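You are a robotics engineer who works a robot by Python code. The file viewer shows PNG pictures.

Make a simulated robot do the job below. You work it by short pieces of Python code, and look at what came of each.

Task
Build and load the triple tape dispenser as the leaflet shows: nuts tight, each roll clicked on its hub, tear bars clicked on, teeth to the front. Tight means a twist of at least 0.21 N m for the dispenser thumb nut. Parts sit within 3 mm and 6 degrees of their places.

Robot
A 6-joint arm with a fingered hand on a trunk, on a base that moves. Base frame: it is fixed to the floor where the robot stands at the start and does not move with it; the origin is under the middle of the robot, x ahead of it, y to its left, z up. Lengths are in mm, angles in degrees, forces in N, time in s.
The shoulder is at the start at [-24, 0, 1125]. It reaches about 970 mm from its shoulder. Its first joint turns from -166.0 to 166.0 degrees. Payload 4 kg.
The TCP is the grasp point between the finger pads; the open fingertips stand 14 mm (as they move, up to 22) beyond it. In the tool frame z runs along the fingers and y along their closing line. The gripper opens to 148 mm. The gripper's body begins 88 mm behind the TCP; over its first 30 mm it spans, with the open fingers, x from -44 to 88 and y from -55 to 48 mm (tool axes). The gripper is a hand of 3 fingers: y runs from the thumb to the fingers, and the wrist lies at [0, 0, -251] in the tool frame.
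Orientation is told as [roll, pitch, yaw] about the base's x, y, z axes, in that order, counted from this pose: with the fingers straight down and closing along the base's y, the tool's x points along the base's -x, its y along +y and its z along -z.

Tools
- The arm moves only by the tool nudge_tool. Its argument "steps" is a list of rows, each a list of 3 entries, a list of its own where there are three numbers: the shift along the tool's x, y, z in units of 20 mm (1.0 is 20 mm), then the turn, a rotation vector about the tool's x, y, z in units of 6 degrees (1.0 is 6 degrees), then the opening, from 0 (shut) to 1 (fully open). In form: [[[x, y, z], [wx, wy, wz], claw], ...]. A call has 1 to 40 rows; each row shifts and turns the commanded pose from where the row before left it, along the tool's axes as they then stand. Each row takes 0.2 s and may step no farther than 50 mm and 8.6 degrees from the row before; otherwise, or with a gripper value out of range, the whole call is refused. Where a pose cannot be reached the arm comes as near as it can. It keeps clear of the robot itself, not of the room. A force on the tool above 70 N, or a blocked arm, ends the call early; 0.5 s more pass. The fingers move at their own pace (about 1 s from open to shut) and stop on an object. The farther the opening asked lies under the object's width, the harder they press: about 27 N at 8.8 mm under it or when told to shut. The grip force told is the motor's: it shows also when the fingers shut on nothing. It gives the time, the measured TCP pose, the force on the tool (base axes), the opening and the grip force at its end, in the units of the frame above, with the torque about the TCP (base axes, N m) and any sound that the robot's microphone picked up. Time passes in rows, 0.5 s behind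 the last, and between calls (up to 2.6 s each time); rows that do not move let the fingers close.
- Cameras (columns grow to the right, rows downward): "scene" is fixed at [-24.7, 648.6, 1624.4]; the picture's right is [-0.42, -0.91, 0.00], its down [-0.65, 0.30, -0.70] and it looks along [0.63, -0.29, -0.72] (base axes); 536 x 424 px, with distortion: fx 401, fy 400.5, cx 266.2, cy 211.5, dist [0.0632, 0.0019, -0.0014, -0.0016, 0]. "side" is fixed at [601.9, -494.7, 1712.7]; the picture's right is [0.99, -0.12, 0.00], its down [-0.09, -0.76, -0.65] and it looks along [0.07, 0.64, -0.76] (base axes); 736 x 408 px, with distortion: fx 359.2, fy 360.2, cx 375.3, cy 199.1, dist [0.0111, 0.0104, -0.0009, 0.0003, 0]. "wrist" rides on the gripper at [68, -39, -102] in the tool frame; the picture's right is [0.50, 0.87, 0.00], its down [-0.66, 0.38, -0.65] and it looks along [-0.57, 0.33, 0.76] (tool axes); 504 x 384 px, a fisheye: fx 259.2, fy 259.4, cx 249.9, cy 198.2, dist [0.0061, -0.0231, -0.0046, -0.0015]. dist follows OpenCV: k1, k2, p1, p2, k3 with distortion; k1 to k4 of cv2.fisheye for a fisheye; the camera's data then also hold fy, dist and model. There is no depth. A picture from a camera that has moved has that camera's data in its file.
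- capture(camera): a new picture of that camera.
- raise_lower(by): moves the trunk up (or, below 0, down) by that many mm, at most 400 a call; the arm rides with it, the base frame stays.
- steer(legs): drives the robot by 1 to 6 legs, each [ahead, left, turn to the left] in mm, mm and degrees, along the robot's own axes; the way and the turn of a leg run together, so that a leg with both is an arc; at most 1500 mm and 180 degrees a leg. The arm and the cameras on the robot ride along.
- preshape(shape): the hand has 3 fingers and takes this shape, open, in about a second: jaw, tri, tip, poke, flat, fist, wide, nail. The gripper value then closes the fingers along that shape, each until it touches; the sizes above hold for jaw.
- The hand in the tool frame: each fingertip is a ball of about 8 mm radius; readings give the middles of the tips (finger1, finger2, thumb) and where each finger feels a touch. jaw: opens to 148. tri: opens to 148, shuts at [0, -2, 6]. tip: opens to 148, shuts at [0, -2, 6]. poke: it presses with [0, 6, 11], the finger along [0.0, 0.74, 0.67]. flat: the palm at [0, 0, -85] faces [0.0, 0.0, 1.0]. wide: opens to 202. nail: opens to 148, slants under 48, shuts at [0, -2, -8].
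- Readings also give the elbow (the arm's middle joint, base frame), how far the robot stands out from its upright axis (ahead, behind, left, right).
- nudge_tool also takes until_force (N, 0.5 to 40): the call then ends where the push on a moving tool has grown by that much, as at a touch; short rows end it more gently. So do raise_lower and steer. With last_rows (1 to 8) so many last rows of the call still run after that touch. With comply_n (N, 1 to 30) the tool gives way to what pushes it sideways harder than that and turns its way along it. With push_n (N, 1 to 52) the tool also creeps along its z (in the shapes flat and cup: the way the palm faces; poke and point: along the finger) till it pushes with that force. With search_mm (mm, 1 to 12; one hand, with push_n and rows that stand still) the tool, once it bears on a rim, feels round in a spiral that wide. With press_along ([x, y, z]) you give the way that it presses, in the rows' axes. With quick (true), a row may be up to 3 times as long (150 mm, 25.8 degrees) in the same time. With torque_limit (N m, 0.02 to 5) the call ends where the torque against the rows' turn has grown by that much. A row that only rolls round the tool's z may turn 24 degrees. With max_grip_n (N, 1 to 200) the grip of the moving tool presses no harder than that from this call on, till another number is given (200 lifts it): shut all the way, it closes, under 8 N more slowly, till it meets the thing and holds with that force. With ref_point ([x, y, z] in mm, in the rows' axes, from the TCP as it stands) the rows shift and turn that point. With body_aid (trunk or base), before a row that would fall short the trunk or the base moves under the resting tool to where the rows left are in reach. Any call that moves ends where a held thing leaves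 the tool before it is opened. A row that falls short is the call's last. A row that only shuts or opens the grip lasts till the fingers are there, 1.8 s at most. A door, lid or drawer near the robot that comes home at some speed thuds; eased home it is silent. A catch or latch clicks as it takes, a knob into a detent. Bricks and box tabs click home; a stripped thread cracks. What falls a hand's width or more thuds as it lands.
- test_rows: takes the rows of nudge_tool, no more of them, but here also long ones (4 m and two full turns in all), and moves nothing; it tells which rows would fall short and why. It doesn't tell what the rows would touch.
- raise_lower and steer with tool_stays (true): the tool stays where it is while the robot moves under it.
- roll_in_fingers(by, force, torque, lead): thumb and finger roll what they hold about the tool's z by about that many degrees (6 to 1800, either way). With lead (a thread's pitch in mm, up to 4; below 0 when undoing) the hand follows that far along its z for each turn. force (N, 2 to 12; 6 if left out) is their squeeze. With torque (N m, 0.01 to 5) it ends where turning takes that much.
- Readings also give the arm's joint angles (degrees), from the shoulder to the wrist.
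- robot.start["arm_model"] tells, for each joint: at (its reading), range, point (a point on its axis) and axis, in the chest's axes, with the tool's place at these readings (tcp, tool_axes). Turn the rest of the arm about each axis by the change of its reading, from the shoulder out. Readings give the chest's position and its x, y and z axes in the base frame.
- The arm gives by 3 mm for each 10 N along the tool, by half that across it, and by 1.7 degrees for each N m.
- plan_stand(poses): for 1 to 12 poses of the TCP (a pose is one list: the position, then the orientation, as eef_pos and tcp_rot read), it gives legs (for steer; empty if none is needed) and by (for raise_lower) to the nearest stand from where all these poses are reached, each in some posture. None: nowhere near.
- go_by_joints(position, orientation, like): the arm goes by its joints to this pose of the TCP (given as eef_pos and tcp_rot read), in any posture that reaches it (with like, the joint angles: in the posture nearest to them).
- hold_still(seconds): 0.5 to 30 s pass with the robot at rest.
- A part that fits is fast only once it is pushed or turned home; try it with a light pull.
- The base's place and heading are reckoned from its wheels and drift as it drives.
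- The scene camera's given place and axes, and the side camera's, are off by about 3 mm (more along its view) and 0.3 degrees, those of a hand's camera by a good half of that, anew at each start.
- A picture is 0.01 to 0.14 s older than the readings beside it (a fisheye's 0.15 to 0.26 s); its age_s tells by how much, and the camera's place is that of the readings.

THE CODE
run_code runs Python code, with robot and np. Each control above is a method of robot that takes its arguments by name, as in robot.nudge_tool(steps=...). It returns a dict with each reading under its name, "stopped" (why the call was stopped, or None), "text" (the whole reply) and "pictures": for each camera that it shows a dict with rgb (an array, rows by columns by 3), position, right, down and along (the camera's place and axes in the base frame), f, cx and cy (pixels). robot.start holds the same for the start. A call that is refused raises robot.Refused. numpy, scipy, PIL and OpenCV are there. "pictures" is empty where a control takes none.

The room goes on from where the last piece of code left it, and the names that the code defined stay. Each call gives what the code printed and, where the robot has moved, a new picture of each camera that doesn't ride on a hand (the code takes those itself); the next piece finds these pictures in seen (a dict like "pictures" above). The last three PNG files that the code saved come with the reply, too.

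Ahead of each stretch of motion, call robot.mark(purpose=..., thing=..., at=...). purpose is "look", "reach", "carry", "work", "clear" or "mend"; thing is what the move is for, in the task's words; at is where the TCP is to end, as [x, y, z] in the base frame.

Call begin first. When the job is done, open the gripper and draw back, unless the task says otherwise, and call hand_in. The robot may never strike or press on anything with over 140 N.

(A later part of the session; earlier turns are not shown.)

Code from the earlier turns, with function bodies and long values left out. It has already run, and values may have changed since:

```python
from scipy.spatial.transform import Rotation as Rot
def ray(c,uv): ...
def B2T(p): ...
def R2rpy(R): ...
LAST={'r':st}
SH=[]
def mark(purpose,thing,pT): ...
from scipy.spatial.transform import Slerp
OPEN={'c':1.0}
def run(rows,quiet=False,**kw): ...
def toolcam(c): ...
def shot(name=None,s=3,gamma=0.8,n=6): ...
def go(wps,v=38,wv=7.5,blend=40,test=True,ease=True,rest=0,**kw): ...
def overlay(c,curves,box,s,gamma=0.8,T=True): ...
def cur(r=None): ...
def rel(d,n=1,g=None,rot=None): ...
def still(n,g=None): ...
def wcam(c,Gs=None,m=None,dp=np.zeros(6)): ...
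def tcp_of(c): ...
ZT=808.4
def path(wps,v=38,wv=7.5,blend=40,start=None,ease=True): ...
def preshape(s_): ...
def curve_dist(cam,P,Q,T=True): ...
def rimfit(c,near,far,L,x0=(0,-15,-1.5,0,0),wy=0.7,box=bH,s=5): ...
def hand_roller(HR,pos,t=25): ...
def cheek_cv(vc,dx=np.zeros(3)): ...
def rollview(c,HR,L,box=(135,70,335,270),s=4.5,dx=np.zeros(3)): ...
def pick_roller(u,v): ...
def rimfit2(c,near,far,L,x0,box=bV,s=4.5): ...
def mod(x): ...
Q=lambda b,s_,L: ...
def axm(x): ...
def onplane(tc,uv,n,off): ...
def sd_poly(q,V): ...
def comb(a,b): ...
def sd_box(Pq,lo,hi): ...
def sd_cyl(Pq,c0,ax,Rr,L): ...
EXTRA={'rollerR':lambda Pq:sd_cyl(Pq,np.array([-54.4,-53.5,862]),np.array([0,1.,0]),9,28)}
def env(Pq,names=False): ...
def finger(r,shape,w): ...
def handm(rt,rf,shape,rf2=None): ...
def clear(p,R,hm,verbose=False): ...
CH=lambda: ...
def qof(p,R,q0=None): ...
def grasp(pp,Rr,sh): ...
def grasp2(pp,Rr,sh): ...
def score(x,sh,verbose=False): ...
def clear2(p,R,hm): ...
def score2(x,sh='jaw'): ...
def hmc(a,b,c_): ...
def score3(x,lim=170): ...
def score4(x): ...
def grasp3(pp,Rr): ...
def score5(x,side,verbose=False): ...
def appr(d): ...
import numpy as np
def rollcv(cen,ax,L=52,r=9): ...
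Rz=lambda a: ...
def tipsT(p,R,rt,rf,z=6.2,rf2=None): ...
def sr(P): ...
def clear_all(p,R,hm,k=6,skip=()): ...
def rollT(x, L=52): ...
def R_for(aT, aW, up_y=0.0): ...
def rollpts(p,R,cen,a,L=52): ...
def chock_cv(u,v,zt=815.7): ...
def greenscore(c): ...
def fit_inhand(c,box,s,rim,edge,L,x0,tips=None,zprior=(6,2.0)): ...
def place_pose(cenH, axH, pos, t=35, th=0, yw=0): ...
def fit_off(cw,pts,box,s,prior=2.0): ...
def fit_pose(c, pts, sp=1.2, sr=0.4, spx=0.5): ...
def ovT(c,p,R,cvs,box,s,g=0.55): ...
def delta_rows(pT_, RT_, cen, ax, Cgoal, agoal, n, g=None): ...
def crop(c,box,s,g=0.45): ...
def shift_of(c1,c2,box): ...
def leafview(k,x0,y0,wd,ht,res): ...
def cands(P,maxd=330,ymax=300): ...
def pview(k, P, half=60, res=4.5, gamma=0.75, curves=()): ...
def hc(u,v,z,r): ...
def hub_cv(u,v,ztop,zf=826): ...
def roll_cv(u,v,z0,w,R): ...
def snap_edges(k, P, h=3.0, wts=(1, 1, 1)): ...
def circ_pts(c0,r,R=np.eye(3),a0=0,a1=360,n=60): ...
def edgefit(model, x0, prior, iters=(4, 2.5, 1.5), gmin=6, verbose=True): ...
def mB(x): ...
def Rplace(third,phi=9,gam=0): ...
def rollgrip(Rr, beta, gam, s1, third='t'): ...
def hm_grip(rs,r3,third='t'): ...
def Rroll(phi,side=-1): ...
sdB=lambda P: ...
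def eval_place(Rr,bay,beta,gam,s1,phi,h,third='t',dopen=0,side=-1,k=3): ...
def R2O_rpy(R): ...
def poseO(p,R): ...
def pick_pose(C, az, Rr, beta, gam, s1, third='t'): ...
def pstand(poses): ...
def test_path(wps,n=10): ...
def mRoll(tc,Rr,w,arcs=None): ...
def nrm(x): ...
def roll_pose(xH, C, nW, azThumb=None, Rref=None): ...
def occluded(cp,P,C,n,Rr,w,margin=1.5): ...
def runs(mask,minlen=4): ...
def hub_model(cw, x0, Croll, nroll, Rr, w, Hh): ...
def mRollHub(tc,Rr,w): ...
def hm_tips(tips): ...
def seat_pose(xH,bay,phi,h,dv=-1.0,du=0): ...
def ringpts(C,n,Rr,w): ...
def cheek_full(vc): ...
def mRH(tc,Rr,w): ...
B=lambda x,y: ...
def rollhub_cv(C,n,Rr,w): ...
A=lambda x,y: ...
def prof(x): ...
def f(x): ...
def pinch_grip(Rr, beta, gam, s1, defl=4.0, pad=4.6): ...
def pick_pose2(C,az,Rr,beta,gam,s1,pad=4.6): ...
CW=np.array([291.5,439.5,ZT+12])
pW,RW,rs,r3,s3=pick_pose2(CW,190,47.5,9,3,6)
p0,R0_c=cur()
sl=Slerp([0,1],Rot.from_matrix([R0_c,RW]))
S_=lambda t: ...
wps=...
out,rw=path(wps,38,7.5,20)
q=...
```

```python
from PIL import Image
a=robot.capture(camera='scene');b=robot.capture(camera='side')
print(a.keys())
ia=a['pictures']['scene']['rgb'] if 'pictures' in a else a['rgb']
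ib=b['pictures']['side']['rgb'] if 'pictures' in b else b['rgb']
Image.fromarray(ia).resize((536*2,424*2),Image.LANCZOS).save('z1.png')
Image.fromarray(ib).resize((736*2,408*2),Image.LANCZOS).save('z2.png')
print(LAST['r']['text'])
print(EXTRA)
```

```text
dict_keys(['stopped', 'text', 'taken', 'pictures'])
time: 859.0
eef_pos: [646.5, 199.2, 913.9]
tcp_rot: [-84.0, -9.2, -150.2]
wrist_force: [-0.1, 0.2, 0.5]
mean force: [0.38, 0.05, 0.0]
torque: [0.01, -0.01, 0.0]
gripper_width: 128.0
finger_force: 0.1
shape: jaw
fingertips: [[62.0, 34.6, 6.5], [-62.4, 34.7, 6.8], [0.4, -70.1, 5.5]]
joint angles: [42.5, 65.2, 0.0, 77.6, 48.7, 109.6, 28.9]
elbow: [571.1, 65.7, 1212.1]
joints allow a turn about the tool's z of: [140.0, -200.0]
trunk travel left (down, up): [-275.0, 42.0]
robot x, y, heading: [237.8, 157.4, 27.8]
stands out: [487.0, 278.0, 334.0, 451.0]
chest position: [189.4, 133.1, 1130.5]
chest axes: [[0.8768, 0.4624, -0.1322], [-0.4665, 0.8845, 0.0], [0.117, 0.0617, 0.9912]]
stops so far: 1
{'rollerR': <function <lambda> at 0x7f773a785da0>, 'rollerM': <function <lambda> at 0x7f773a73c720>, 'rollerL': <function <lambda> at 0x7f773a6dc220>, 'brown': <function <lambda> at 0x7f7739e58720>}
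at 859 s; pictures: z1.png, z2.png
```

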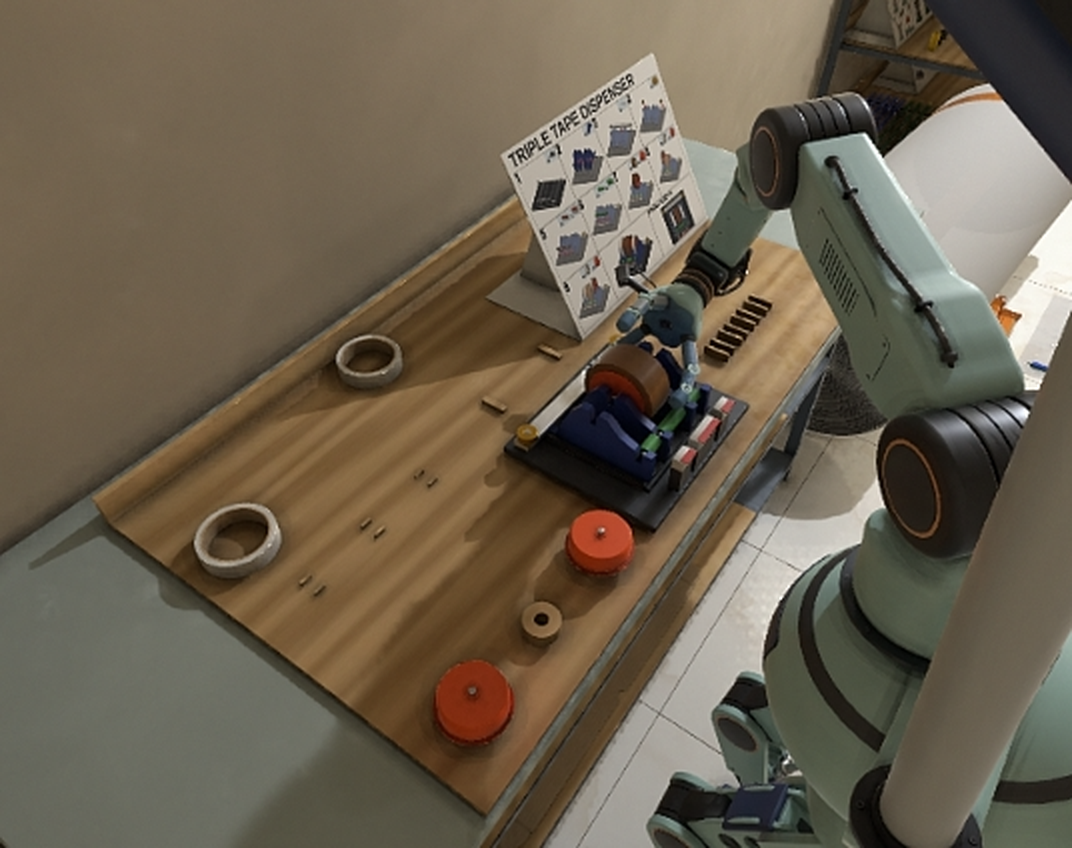

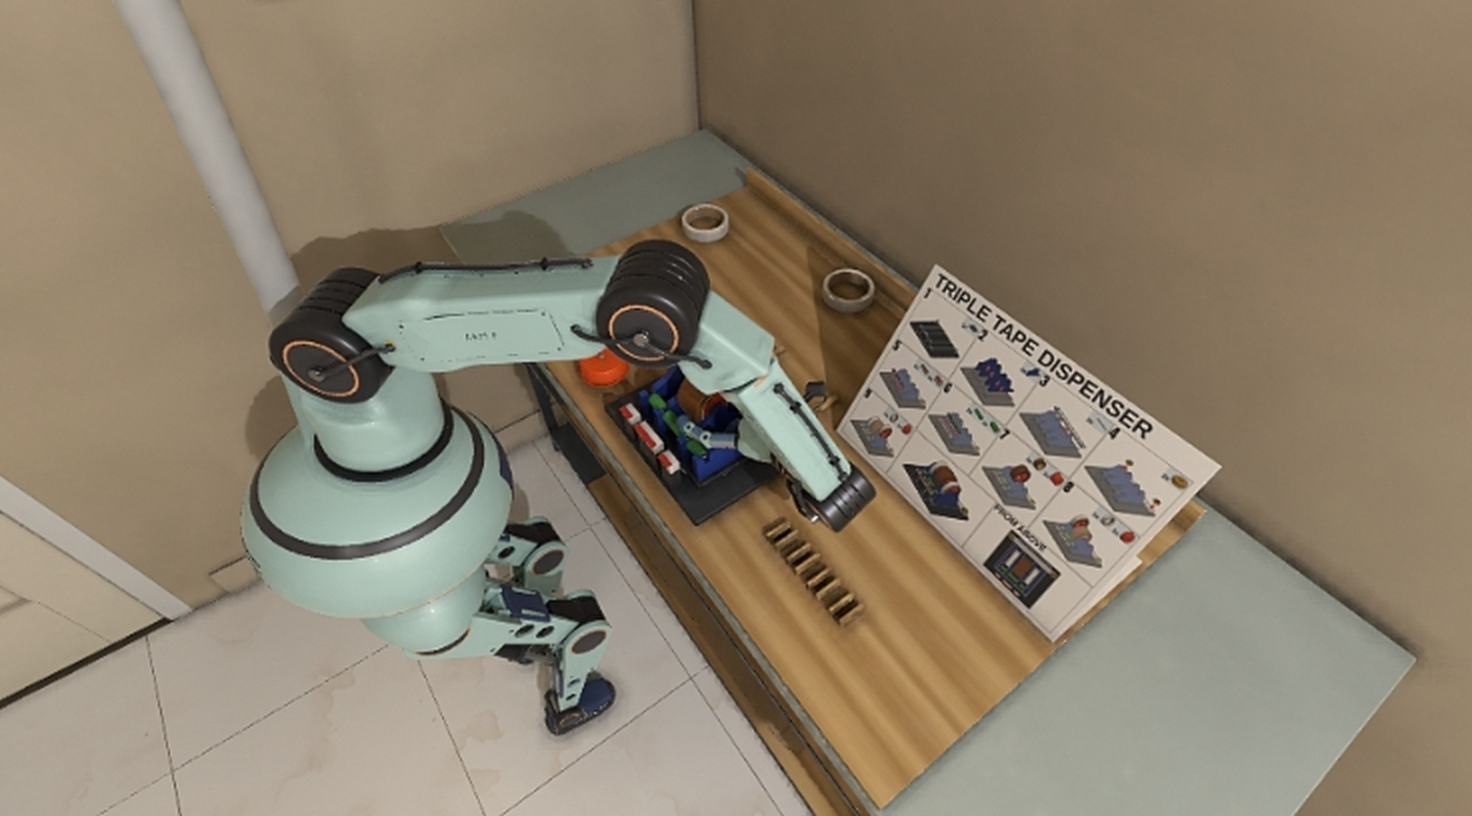

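```python
p0,R0c=cur()
def tips_for(g):
    # linear between the reading at 128 and the stated open shape at 148
    a=np.array([[62.2,34.6,6.5],[-62.2,34.6,6.5],[0,-70.1,5.5]]);b=np.array([[71,41,6],[-71,41,6],[0,-82,6.]])
    return a+(b-a)*(g-128)/20
def rotT(ax,deg): return Rot.from_rotvec(np.radians(deg)*np.array(ax,float)).as_matrix()
def check(wps,v=38,wv=7.5,blend=40,gfix=None,k=2,skip=()):
    out,rw=path(wps,v,wv,blend)
    q=None;g=OPEN['c']*148
    for i,(o,r_) in enumerate(zip(out,rw)):
        g=g+np.clip(r_[2]*148-g,-20,20)
        p,R=o[0],o[1]
        q=qof(p,R,q); q=q[0] if isinstance(q,tuple) else q
        print(i,np.round(p,0),np.round(R2rpy(R),0),int(g),np.round(q,0),clear_all(p,R,hm_tips(tips_for(g if gfix is None else gfix)),k,skip))
    print(robot.test_rows(steps=rw[:40])['text'].split('\n')[0])
    return out,rw
print(qof(p0,R0c))
for g in (128,134,138,144): print(g,clear_all(p0,R0c,hm_tips(tips_for(g)),5))
o_,r_=check(wps)
```

```text
(array([ 42.54,  65.32,  77.28,  48.67, 109.75,  28.93]), np.float64(0.008098178448666568))
128 [(-0.1, 'a2', 'brown'), (1.7, 'b2', 'brown'), (3.6, 'a11', 'cheek-74'), (6.2, 'a4', 'cheek-32'), (6.8, 'b4', 'cheek-32')]
134 [(2.0, 'a2', 'brown'), (3.4, 'a11', 'cheek-74'), (3.8, 'b3', 'brown'), (6.2, 'a0', 'clamp'), (6.6, 'b4', 'cheek-32')]
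138 [(3.2, 'a11', 'cheek-74'), (3.4, 'a3', 'brown'), (4.7, 'a0', 'clamp'), (4.9, 'b3', 'brown'), (6.4, 'b4', 'cheek-32')]
144 [(2.4, 'a0', 'clamp'), (2.7, 'a11', 'cheek-74'), (5.0, 'a3', 'brown'), (6.2, 'b4', 'cheek-32'), (6.5, 'b3', 'brown')]
0 [ 18. -26. 929.] [-84.  -9. 180.] 138 [ 43.  64.  77.  48. 111.  30.] [(2.7, 'a1', 'brown'), (9.0, 'b1', 'brown')]
1 [ 20. -39. 962.] [ -84.   -9. -180.] 138 [ 44.  61.  76.  48. 114.  32.] [(13.4, 'a0', 'brown'), (23.9, 'b0', 'brown')]
2 [ 25. -38. 996.] [ -81.   -5. -176.] 138 [ 43.  57.  75.  46. 116.  30.] [(38.8, 'a0', 'brown'), (40.3, 'b0', 'brown')]
3 [  33.  -27. 1011.] [ -77.   -1. -172.] 124 [ 41.  54.  75.  44. 115.  27.] [(42.2, 'b0', 'brown'), (58.3, 'a0', 'brown')]
4 [  46.   -4. 1014.] [ -73.    3. -167.] 124 [ 37.  52.  75.  42. 113.  24.] [(34.2, 'b0', 'brown'), (67.0, 'b0', 'cheek-32')]
5 [  58.   19. 1011.] [ -69.    6. -162.] 124 [ 33.  50.  75.  41. 110.  21.] [(24.6, 'b0', 'brown'), (63.9, 'b0', 'cheek-32')]
6 [  69.   43. 1008.] [ -65.    9. -157.] 124 [ 30.  48.  75.  39. 106.  18.] [(18.7, 'b0', 'brown'), (55.9, 'b0', 'cheek33')]
7 [  81.   66. 1004.] [ -60.   12. -151.] 124 [ 26.  47.  76.  37. 103.  15.] [(18.7, 'b0', 'brown'), (49.6, 'b0', 'cheek33')]
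8 [  93.   89. 1001.] [ -55.   14. -145.] 124 [22. 45. 76. 35. 99. 13.] [(30.8, 'b0', 'brown'), (50.9, 'b0', 'cheek33')]
9 [105. 112. 998.] [ -49.   16. -139.] 124 [18. 44. 76. 33. 96. 11.] [(49.7, 'b0', 'brown'), (57.6, 'b0', 'cheek75')]
10 [117. 135. 994.] [ -44.   17. -133.] 124 [14. 42. 76. 31. 92.  9.] [(69.7, 'b0', 'cheek75'), (72.1, 'b0', 'brown')]
11 [128. 158. 991.] [ -38.   17. -127.] 124 [11. 41. 76. 29. 88.  8.] [(86.4, 'b0', 'cheek75'), (87.8, 'b0', 'clamp')]
12 [141. 183. 987.] [ -32.   17. -120.] 124 [ 6. 40. 76. 26. 84.  7.] [(89.2, 'b0', 'clamp'), (108.0, 'b0', 'cheek75')]
13 [155. 210. 981.] [ -27.   16. -114.] 124 [ 2. 40. 75. 23. 80.  7.] [(95.9, 'b0', 'clamp'), (126.2, 'b0', 'base')]
14 [168. 236. 972.] [ -22.   15. -109.] 124 [-2. 41. 74. 21. 76.  7.] [(109.6, 'b0', 'clamp'), (122.4, 'b0', 'table')]
15 [183. 267. 962.] [ -17.   14. -104.] 124 [-6. 42. 72. 18. 73.  8.] [(115.4, 'b0', 'table'), (132.7, 'b0', 'clamp')]
16 [199. 299. 951.] [-13.  12. -99.] 124 [-11.  44.  69.  14.  70.  10.] [(108.8, 'b0', 'table'), (133.1, 'a0', 'table')]
17 [214. 330. 940.] [ -9.   9. -94.] 124 [-15.  46.  65.  10.  67.  11.] [(102.6, 'b0', 'table'), (122.2, 'a0', 'table')]
18 [230. 361. 929.] [ -5.   7. -89.] 124 [-18.  49.  61.   6.  66.  13.] [(96.7, 'b0', 'table'), (110.8, 'a0', 'table')]
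19 [245. 392. 919.] [ -1.   4. -85.] 124 [-22.  53.  56.   1.  65.  14.] [(91.0, 'b0', 'table'), (98.3, 't0', 'table')]
20 [261. 423. 902.] [  2.   1. -81.] 124 [-25.  57.  49.  -4.  64.  15.] [(77.9, 't0', 'table'), (80.1, 'b0', 'table')]
21 [268. 434. 877.] [  3.   0. -80.] 124 [-26.  61.  45.  -5.  64.  16.] [(51.8, 't0', 'table'), (55.9, 'a0', 'table')]
22 [270. 436. 863.] [  3.   0. -80.] 124 [-26.  63.  44.  -5.  63.  16.] [(37.5, 't0', 'table'), (41.6, 'a0', 'table')]
every row is in reach
at 859 s; pictures: scene, side
```

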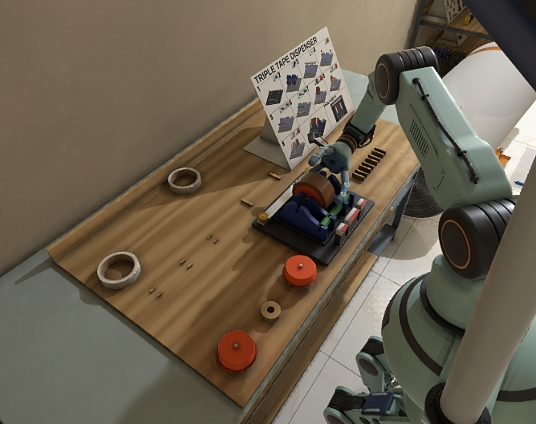

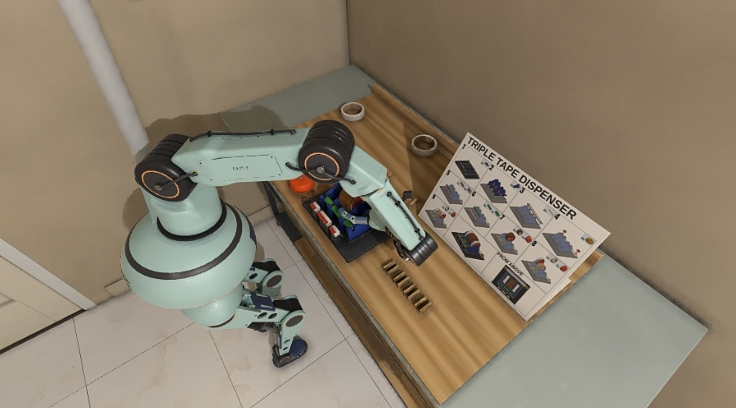

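```python
def check(wps,v=38,wv=7.5,blend=40,gfix=None,k=2,skip=(),pre=None,start=None,ease=True,every=1):
    out,rw=path(wps,v,wv,blend,start=start,ease=ease)
    q=None;g=OPEN['c']*148 if pre is None else pre[-1][2]*148
    for i,(o,r_) in enumerate(zip(out,rw)):
        g=g+np.clip(r_[2]*148-g,-20,20)
        p,R=o[0],o[1]
        q=qof(p,R,q)[0]
        if i%every==0: print(i,np.round(p,0),np.round(R2rpy(R),0),int(g),np.round(q,0),clear_all(p,R,hm_tips(tips_for(g if gfix is None else gfix)),k,skip))
    print(robot.test_rows(steps=((pre or [])+rw)[:40])['text'].split('\n')[0])
    return out,rw
Ra=rotT([1,0,0],-4)@R0c
print(R2rpy(Ra))
w1=[(p0+[0,-4,6],R0c,138),(p0+[0,-20,36],Ra,138)]
o1,r1=check(w1,v=10,blend=6,ease=False)
```

```text
[-79.95  -9.16 179.06]
0 [ 18. -22. 920.] [-84.  -9. 180.] 138 [ 43.  65.  77.  49. 110.  29.] [(2.9, 'a2', 'brown'), (6.4, 'b2', 'brown')]
1 [ 18. -26. 928.] [-83.  -9. 180.] 138 [ 43.  64.  77.  48. 110.  30.] [(3.2, 'a1', 'brown'), (9.0, 'b1', 'brown')]
2 [ 18. -30. 936.] [-82.  -9. 179.] 138 [ 44.  62.  78.  48. 110.  30.] [(3.8, 'a0', 'brown'), (11.8, 'b0', 'brown')]
3 [ 18. -34. 943.] [-81.  -9. 179.] 138 [ 44.  61.  78.  47. 110.  31.] [(6.5, 'a0', 'brown'), (15.2, 'b0', 'brown')]
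4 [ 18. -38. 950.] [-80.  -9. 179.] 138 [ 44.  60.  78.  47. 110.  31.] [(10.6, 'a0', 'brown'), (19.6, 'b0', 'brown')]
every row is in reach
at 859 s; pictures: scene, side
```

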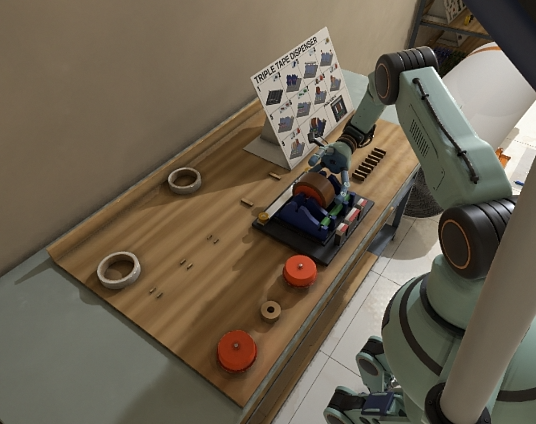

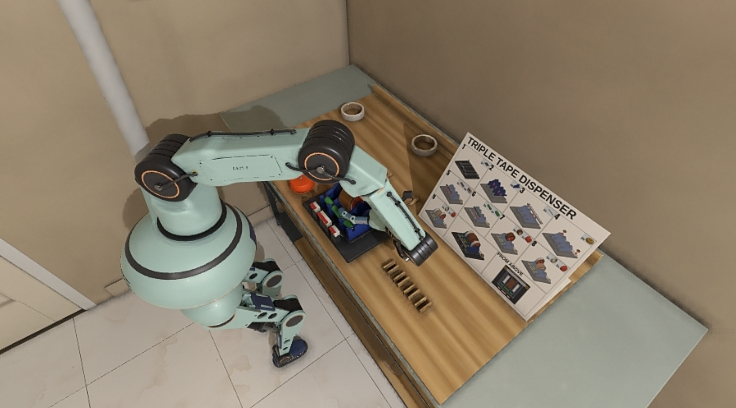

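```python
w1=[(p0+[1,-4,6],R0c,138),(p0+[3,-20,36],Ra,138)]
o1,r1=path(w1,v=10,blend=6,ease=False)
Rb=rotT([0,0,1],6)@rotT([1,0,0],-16)@R0c
w2=[(p0+[14,-14,112],Rb,138),(np.array([150,200,1005.]),wps[3][1],124),(wps[4][0],RW,124),(pW+[0,0,32],RW,124)]
_g=OPEN['c'];OPEN['c']=138/148
o2,r2=check(w2,start=(w1[-1][0],Ra),pre=r1);OPEN['c']=_g
print(len(r1),len(r2))
```

```text
0 [ 24. -36. 970.] [ -77.   -9. -180.] 138 [ 43.  57.  78.  46. 109.  33.] [(20.6, 'a0', 'brown'), (26.3, 'b0', 'brown')]
1 [  30.  -32. 1001.] [ -71.   -9. -178.] 138 [ 42.  51.  79.  43. 108.  35.] [(41.4, 'a0', 'brown'), (46.2, 'b0', 'brown')]
2 [  37.  -20. 1018.] [ -67.   -7. -174.] 124 [ 39.  47.  79.  41. 107.  34.] [(53.4, 'b0', 'brown'), (60.4, 'a0', 'brown')]
3 [  49.    1. 1023.] [ -64.   -3. -169.] 124 [ 36.  46.  79.  39. 106.  31.] [(49.1, 'b0', 'brown'), (77.0, 'a0', 'brown')]
4 [  61.   24. 1021.] [ -61.    1. -164.] 124 [ 32.  44.  79.  38. 103.  27.] [(41.0, 'b0', 'brown'), (80.1, 'b0', 'cheek-32')]
5 [  72.   47. 1019.] [ -58.    4. -158.] 124 [ 28.  43.  79.  36. 101.  24.] [(36.0, 'b0', 'brown'), (72.8, 'b0', 'cheek33')]
6 [  84.   70. 1017.] [ -54.    8. -152.] 124 [25. 42. 78. 35. 99. 21.] [(35.7, 'b0', 'brown'), (67.6, 'b0', 'cheek33')]
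7 [  95.   92. 1015.] [ -50.   10. -146.] 124 [21. 41. 78. 33. 96. 18.] [(44.7, 'b0', 'brown'), (68.3, 'b0', 'cheek33')]
8 [ 107.  115. 1013.] [ -46.   12. -140.] 124 [17. 40. 77. 31. 93. 15.] [(61.2, 'b0', 'brown'), (73.2, 'b0', 'cheek75')]
9 [ 118.  138. 1011.] [ -41.   14. -134.] 124 [13. 39. 77. 30. 91. 13.] [(82.0, 'b0', 'brown'), (83.5, 'b0', 'cheek75')]
10 [ 130.  160. 1009.] [ -36.   15. -127.] 124 [10. 39. 76. 28. 88. 11.] [(99.6, 'b0', 'cheek75'), (105.6, 'b0', 'brown')]
11 [ 143.  186. 1005.] [ -31.   16. -120.] 124 [ 6. 39. 75. 25. 85.  9.] [(108.4, 'b0', 'clamp'), (121.3, 'b0', 'cheek75')]
12 [156. 212. 998.] [ -26.   16. -114.] 124 [ 2. 39. 74. 23. 81.  8.] [(113.2, 'b0', 'clamp'), (144.1, 'b0', 'base')]
13 [169. 239. 988.] [ -22.   15. -108.] 124 [-2. 39. 73. 20. 78.  8.] [(123.5, 'b0', 'clamp'), (138.5, 'b0', 'table')]
14 [184. 269. 975.] [ -17.   13. -103.] 124 [-7. 41. 71. 17. 74.  9.] [(128.9, 'b0', 'table'), (142.5, 'b0', 'clamp')]
15 [200. 300. 962.] [-13.  12. -98.] 124 [-11.  43.  68.  14.  71.  10.] [(119.8, 'b0', 'table'), (143.9, 'a0', 'table')]
16 [215. 331. 948.] [ -9.   9. -94.] 124 [-15.  46.  65.  10.  68.  11.] [(111.0, 'b0', 'table'), (130.4, 'a0', 'table')]
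17 [230. 362. 935.] [ -5.   7. -89.] 124 [-19.  49.  61.   6.  66.  13.] [(102.5, 'b0', 'table'), (116.5, 'a0', 'table')]
18 [246. 393. 922.] [ -1.   4. -85.] 124 [-22.  52.  56.   1.  65.  14.] [(94.3, 'b0', 'table'), (101.4, 't0', 'table')]
19 [261. 423. 903.] [  2.   1. -81.] 124 [-25.  57.  49.  -3.  64.  15.] [(78.8, 't0', 'table'), (80.9, 'b0', 'table')]
20 [268. 434. 877.] [  3.   0. -80.] 124 [-26.  61.  45.  -5.  64.  16.] [(51.9, 't0', 'table'), (56.0, 'a0', 'table')]
21 [270. 436. 863.] [  3.   0. -80.] 124 [-26.  63.  44.  -5.  63.  16.] [(37.5, 't0', 'table'), (41.6, 'a0', 'table')]
every row is in reach
5 22
at 859 s; pictures: scene, side
```

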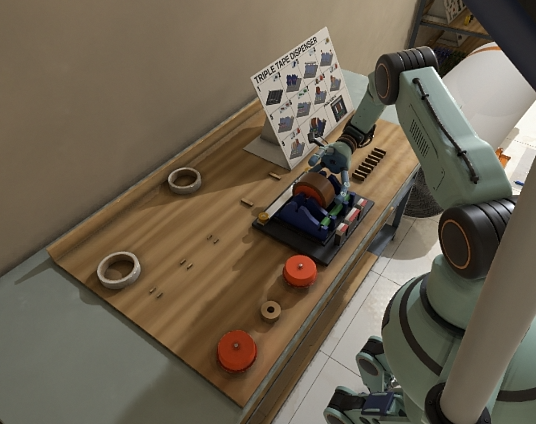

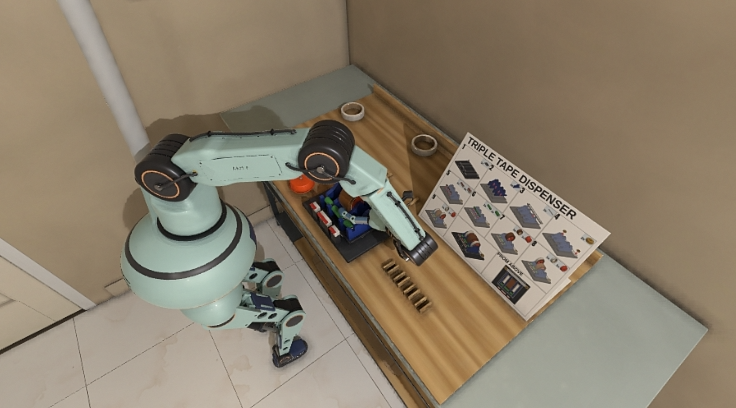

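```python
mark('clear','brown tape roll',w1[-1][0])
r=run(r1)
print(r['stopped'])
if not r['stopped']:
    mark('reach','white tape roll',pW)
    r=go(w2,rest=2)
    c=shot();print(len(SH)-1,cur()[0],R2rpy(cur()[1]))
```

```text
t 860.4 T pos [ 22.6 -37.4 949. ] rpy [-79.5  -9.3 179.2] F(T) [-0.4  0.3  0.3] M(T) [ 0.02 -0.   -0.01] w 136.7 grip 0.0 stop: None
   tips [[66.6, 37.8, 6.0], [-66.1, 38.4, 6.0], [-0.3, -77.1, 6.0]] q [43.8, 60.2, 0.0, 77.1, 47.0, 109.9, 32.0] {"joints allow a turn about the tool's z of": [140.0, -200.0], 'stops so far': 1}
None
t 865.3 T pos [271.  435.9 866.4] rpy [  3.    0.3 -80.2] F(T) [-0.2  0.   0.2] M(T) [ 0.    0.01 -0.01] w 122.2 grip 0.1 stop: None
   tips [[59.8, 34.6, 6.2], [-59.5, 34.4, 6.4], [1.3, -70.2, 6.2]] q [-26.2, 63.3, 0.0, 43.1, -4.2, 63.9, 15.6] {'mean force': [0.07, 0.11, -0.18], "joints allow a turn about the tool's z of": [150.0, -180.0], 'stops so far': 1}
shot 198 6 cam [560.6 741.5 966.1]
198 [271.01 435.93 866.35] [  3.     0.3  -80.19]
at 865 s; pictures: scene, side
```

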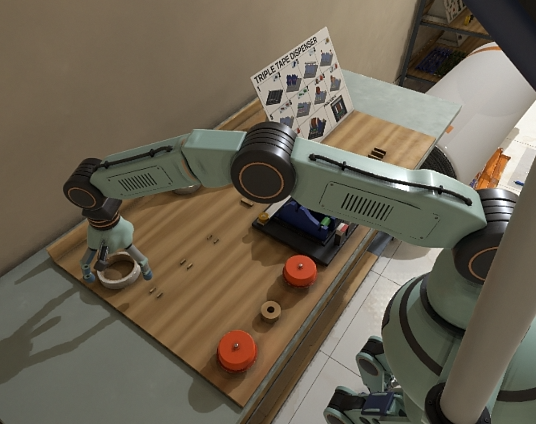

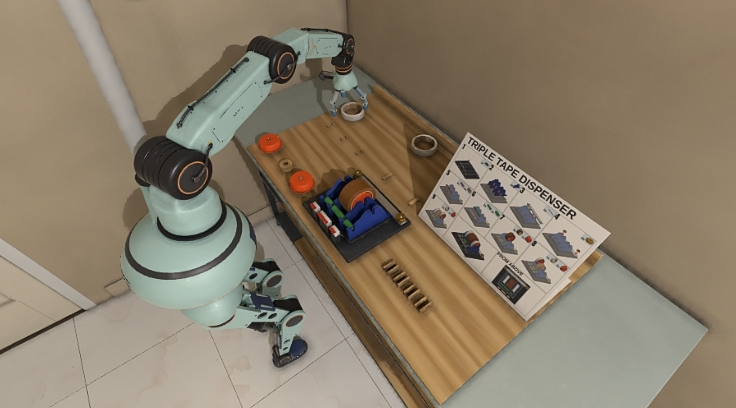

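```python
c=SH[198];cw=wcam(c)
def tab_model(cw,x0):
    cp=B2T(cw['position']);az=np.degrees(np.arctan2(cp[1]-x0[1],cp[0]-x0[0]))
    def m(x):
        u,v,z0,w,R=x
        return [(cw,P) for P in [circ_pts([u,v,z0+w],R),circ_pts([u,v,z0+w],38),circ_pts([u,v,z0],R,a0=az-45,a1=az+45,n=24),circ_pts([u,v,z0],38,a0=az+130,a1=az+230,n=24)]]
    return m
x0=[CW[0],CW[1],ZT,24,47.5]
im0=overlay(cw,[P for _,P in tab_model(cw,x0)(x0)],(0,0,504,384),2.4);im0.save('z2.png')
```

```text
at 865 s; pictures: z2.png
```

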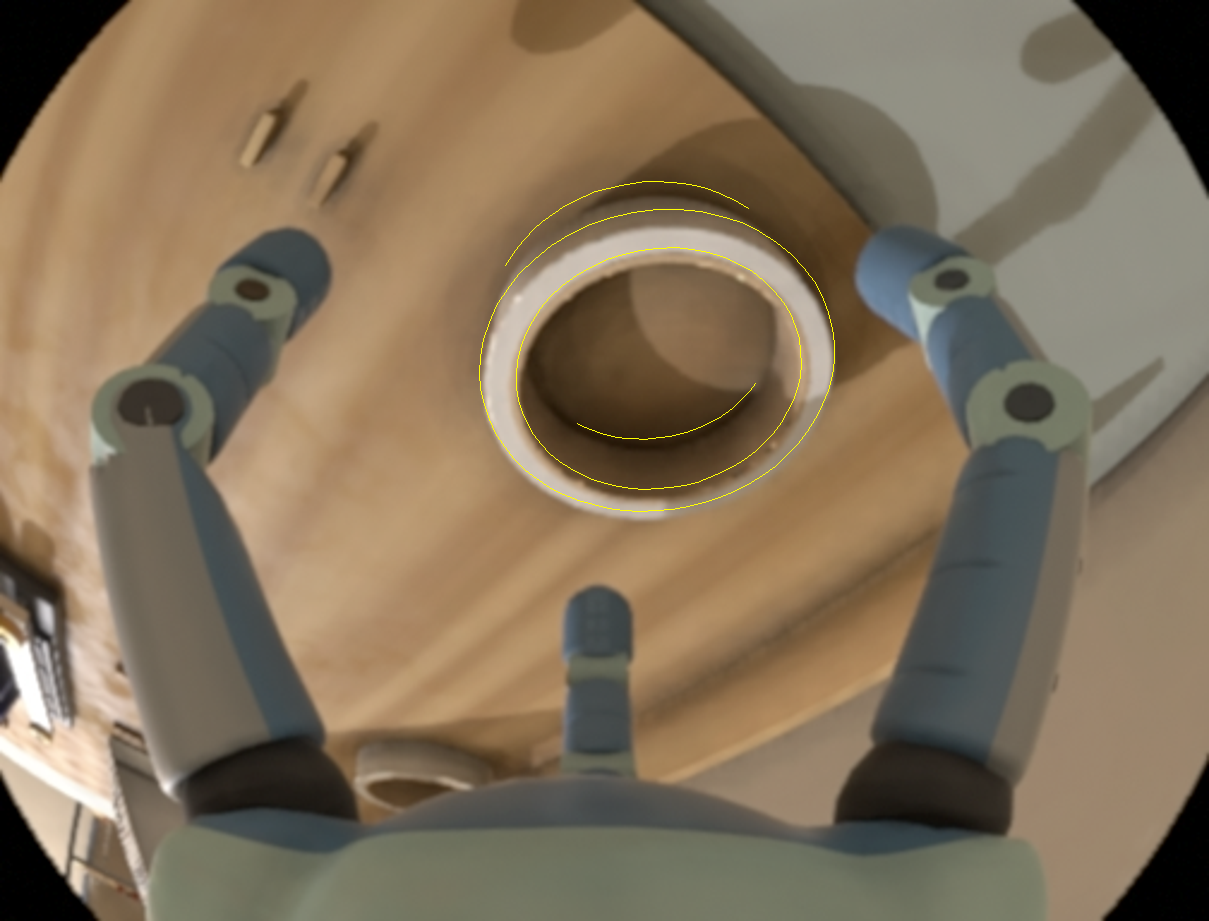

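```python
x0=[CW[0]+1,CW[1]-4,ZT,24,47.5]
x=edgefit(tab_model(cw,x0),x0,[6,6,2,1,1],iters=(6,4,2.5,1.5))
print(tcp_of(c)[0],cur()[0])
overlay(cw,[P for _,P in tab_model(cw,x)(x)],(180,60,370,240),5.5).save('z2.png')
```

```text
fit [294.37 436.82 809.61  22.91  47.17] n [59, 53, 19, 23] med res 0.2371994394440642
[271.02 435.69 866.26] [271.01 435.93 866.35]
at 865 s; pictures: z2.png
```

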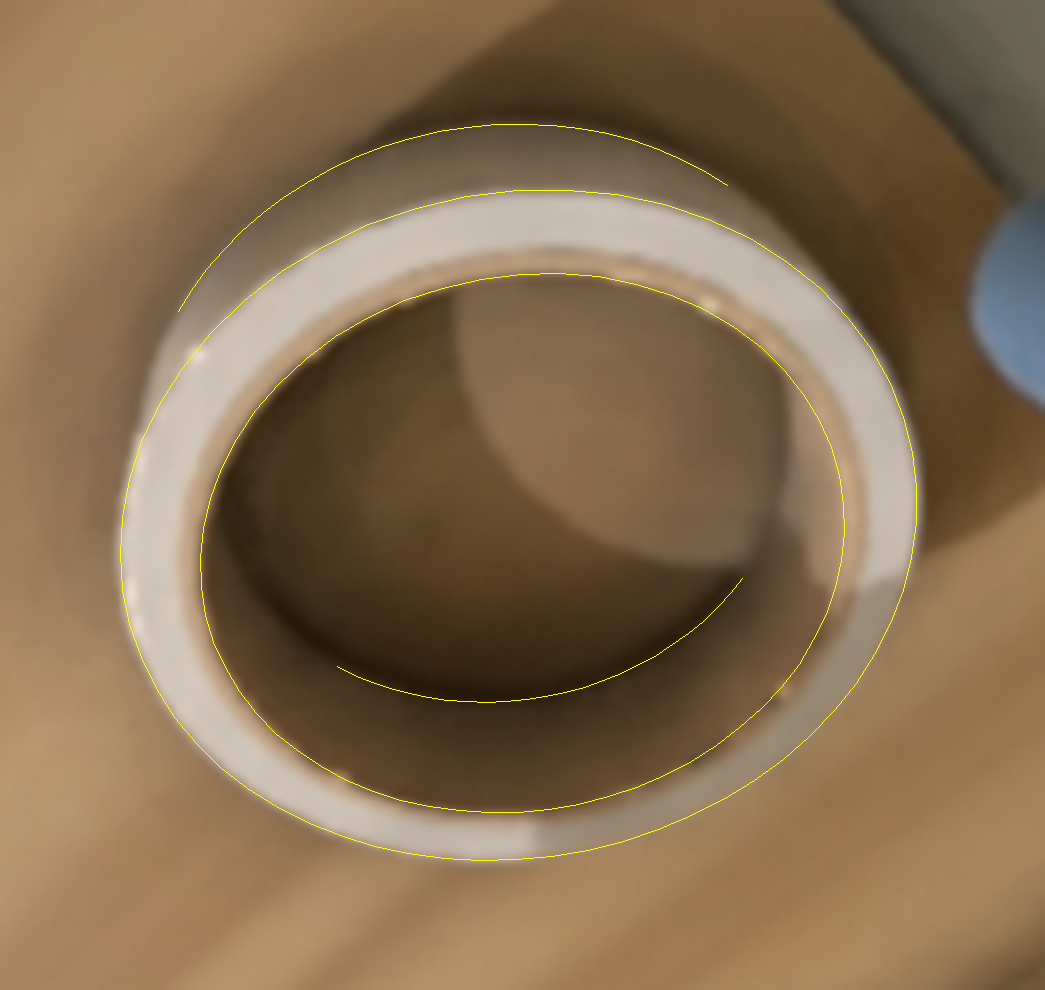

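```python
CW=np.array([294.4,436.8,820.5]);RWH=47.3
pW,RW,rs,r3,s3=pick_pose2(CW,190,RWH,9,3,6)
print(pW,R2rpy(RW),rs,r3,s3)
tips=np.array(LAST['r']['fingertips']);P=pW+tips@RW.T
print(P, np.hypot(*(P[:,:2]-CW[:2]).T)-RWH)
```

```text
[272.98 433.02 830.94] [  3.   0. -80.] 59.19286937284948 30.504880813259955 2.85454018186514
[[296.94 497.97 826.56]
 [317.47 380.45 826.35]
 [204.03 422.19 821.08]] [13.92 13.59 44.24]
at 865 s; pictures: none, as the robot has not moved
```

```python
def onz(cw,uv,z):
    o=B2T(cw['position']);d=B2T(cw['position']+np.asarray(ray(cw,uv)).reshape(-1)[-3:]*100)-o
    return o+d*(z-o[2])/d[2]
try:
    for uv in [(112,48),(103,68),(142,65),(132,84)]: print(onz(cw,uv,ZT+2))
except Exception as e: print(e)
```

```text
[166.79 434.21 810.4 ]
[167.51 419.25 810.4 ]
[190.72 434.36 810.4 ]
[191.23 419.75 810.4 ]
at 865 s; pictures: none, as the robot has not moved
```

```python
pW,RW,rs,r3,s3=pick_pose2(CW,190,RWH,9,3,6.5)
mark('reach','white tape roll',pW)
out,rw=path([(pW+[0,0,16],RW,117),(pW,RW,117)],v=12,blend=6)
r=run(rw+still(2,117))
c=shot();print(cur()[0]-pW)
Image.fromarray(c['rgb']).resize((1008,768),Image.BICUBIC).save('z2.png')
```

```text
t 866.8 T pos [271.8 431.6 830.9] rpy [  3.2  -0.1 -80. ] F(T) [0.2 0.5 0.2] M(T) [0.   0.   0.01] w 116.8 grip 0.1 stop: None
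   tips [[58.2, 34.0, 6.0], [-58.3, 33.3, 6.1], [-0.5, -65.6, 6.0]] q [-25.8, 66.3, 0.0, 42.9, -4.6, 61.1, 15.3] {'mean force': [-0.03, -0.07, -0.09], "joints allow a turn about the tool's z of": [150.0, -180.0], 'stops so far': 1}
shot 199 6 cam [562.7 738.4 931.1]
[-1.2  -1.41 -0.51]
at 867 s; pictures: scene, side, z2.png
```

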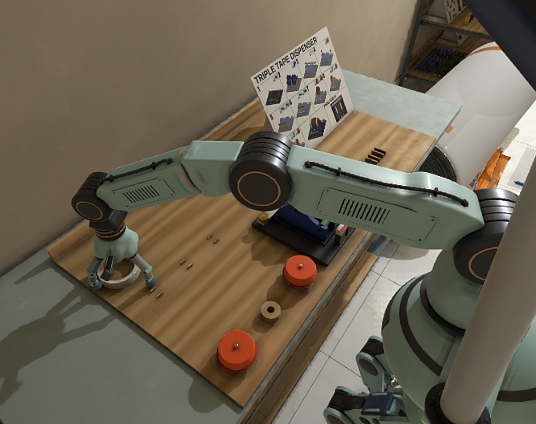

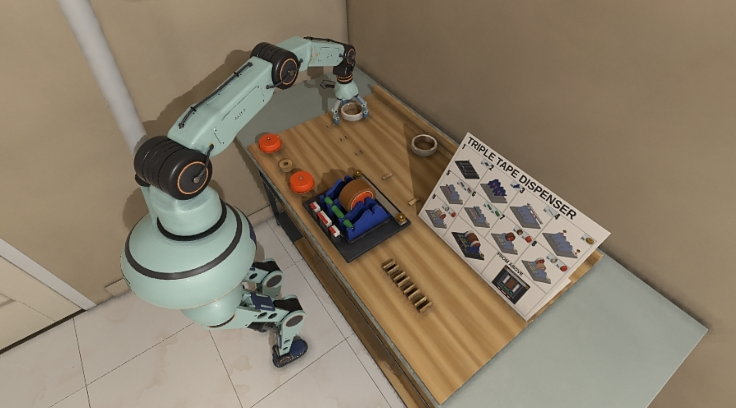

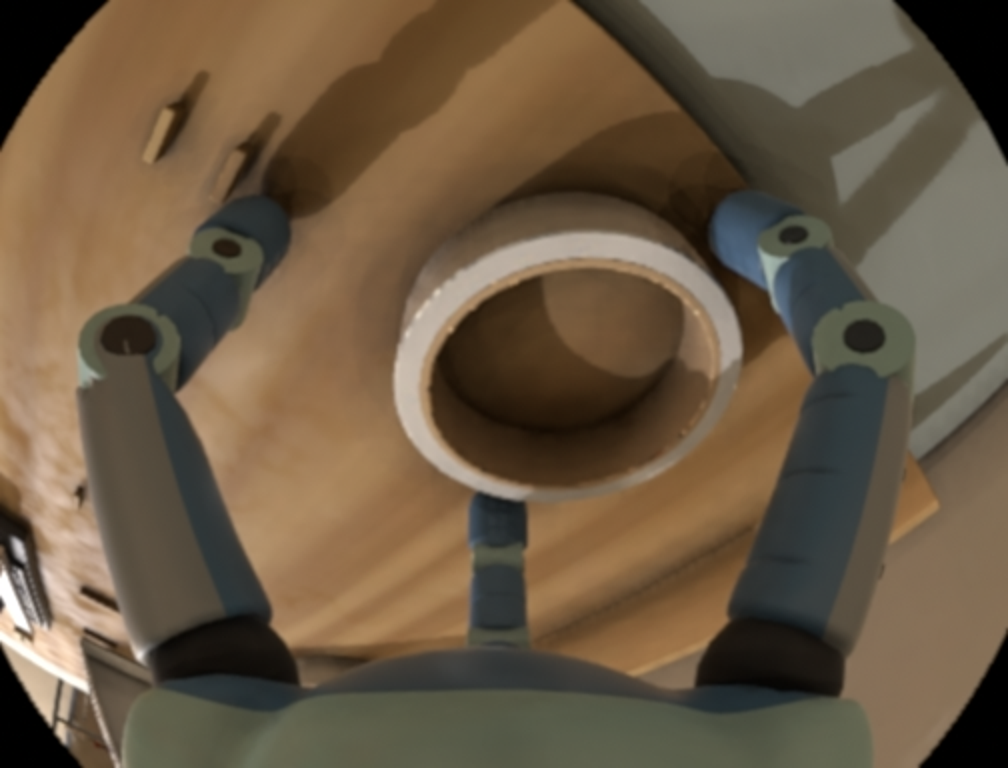

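```python
r=run(still(3,0),max_grip_n=24)
print(r['text'])
c=shot()
Image.fromarray(c['rgb']).resize((1008,768),Image.BICUBIC).save('z2.png')
```

```text
t 868.9 T pos [272.  431.7 831.5] rpy [  3.2  -0.1 -80. ] F(T) [0.  0.2 1.2] M(T) [-0.01 -0.03  0.  ] w 79.2 grip 24.2 stop: None
   tips [[47.9, 18.0, 6.0], [-50.6, 21.4, 6.1], [-0.4, -41.8, 5.2]] q [-25.8, 66.2, 0.0, 43.0, -4.6, 61.0, 15.3] {'mean force': [0.11, 0.14, -0.1], 'touch': [[43.7, 18.2, 6.2], [-46.7, 19.0, 5.8], [-0.8, -35.4, 5.0]], "joints allow a turn about the tool's z of": [150.0, -180.0], 'stops so far': 1}
time: 868.9
eef_pos: [640.9, 715.3, 831.4]
tcp_rot: [3.2, -0.1, -49.9]
wrist_force: [-0.1, 0.2, 1.2]
mean force: [0.11, 0.14, -0.1]
torque: [0.01, -0.03, 0.0]
gripper_width: 79.2
finger_force: 24.2
shape: jaw
fingertips: [[47.9, 18.0, 6.0], [-50.6, 21.4, 6.1], [-0.4, -41.8, 5.2]]
touch: [[43.7, 18.2, 6.2], [-46.7, 19.0, 5.8], [-0.8, -35.4, 5.0]]
joint angles: [-25.8, 66.2, 0.0, 43.0, -4.6, 61.0, 15.3]
elbow: [439.2, 441.7, 1197.6]
joints allow a turn about the tool's z of: [150.0, -180.0]
trunk travel left (down, up): [-275.0, 42.0]
robot x, y, heading: [237.8, 157.4, 27.8]
stands out: [671.0, 278.0, 389.0, 260.0]
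chest position: [189.4, 133.1, 1130.5]
chest axes: [[0.8768, 0.4624, -0.1322], [-0.4665, 0.8845, 0.0], [0.117, 0.0617, 0.9912]]
stops so far: 1
shot 200 6 cam [562.7 738.4 931.3]
at 869 s; pictures: scene, side, z2.png
```

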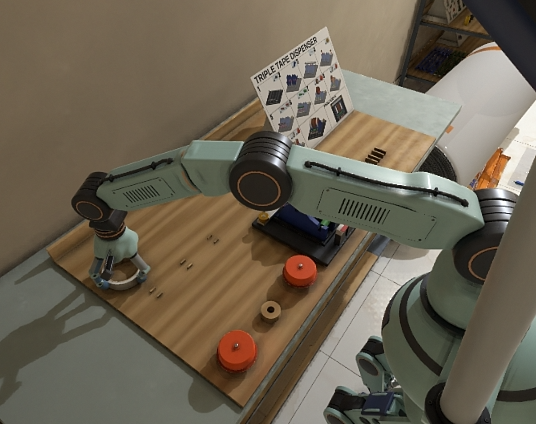

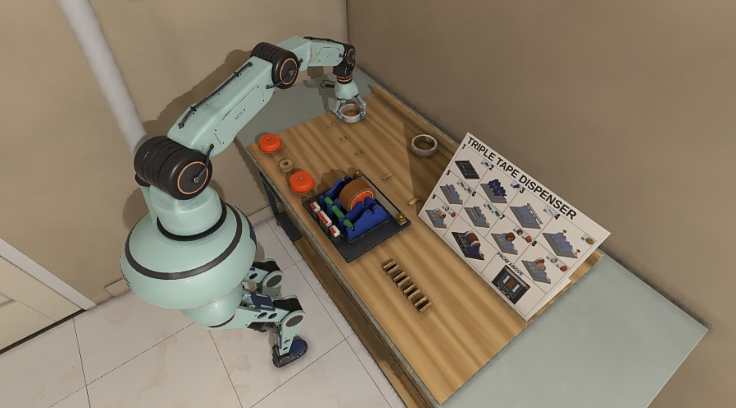

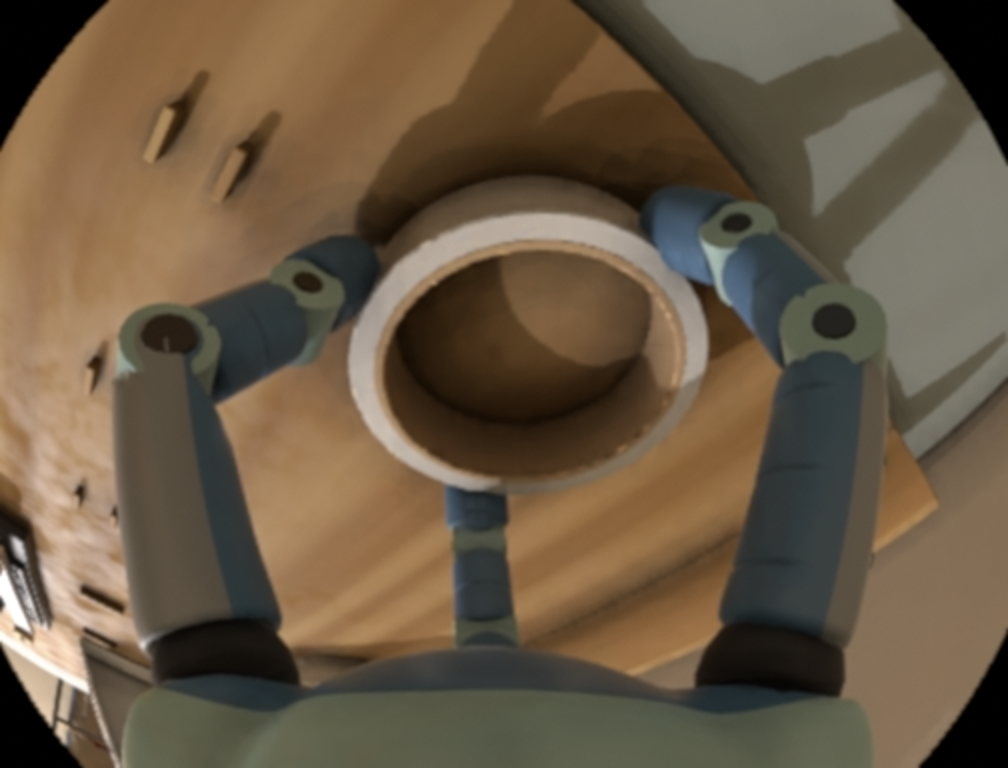

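```python
c=SH[200];tc=toolcam(c);p,R=cur()
n0=R.T@[0,0,1.];print(n0)
x0=np.r_[-1.5,10.5,11.5,n0[0]/-n0[2],n0[1]/-n0[2]]
print(R.T@(CW-p))
xH=edgefit(mRoll(tc,RWH,24),x0,[3,3,3,.05,.05],iters=(6,4,2.5,1.5))
print(xH,p+R@xH[:3],R@nrm(xH))
overlay(tc,[P for _,P in mRoll(tc,RWH,24)(xH)],(160,70,370,260),5).save('z2.png')
```

```text
[-0.    0.06 -1.  ]
[ 1.16 22.29 12.21]
fit [-1.92 10.55 12.23  0.01  0.05] n [59, 54, 20, 17] med res 0.2767854297553772
[-1.92 10.55 12.23  0.01  0.05] [283.39 431.73 819.84] [-0.01  0.01  1.  ]
at 869 s; pictures: z2.png
```

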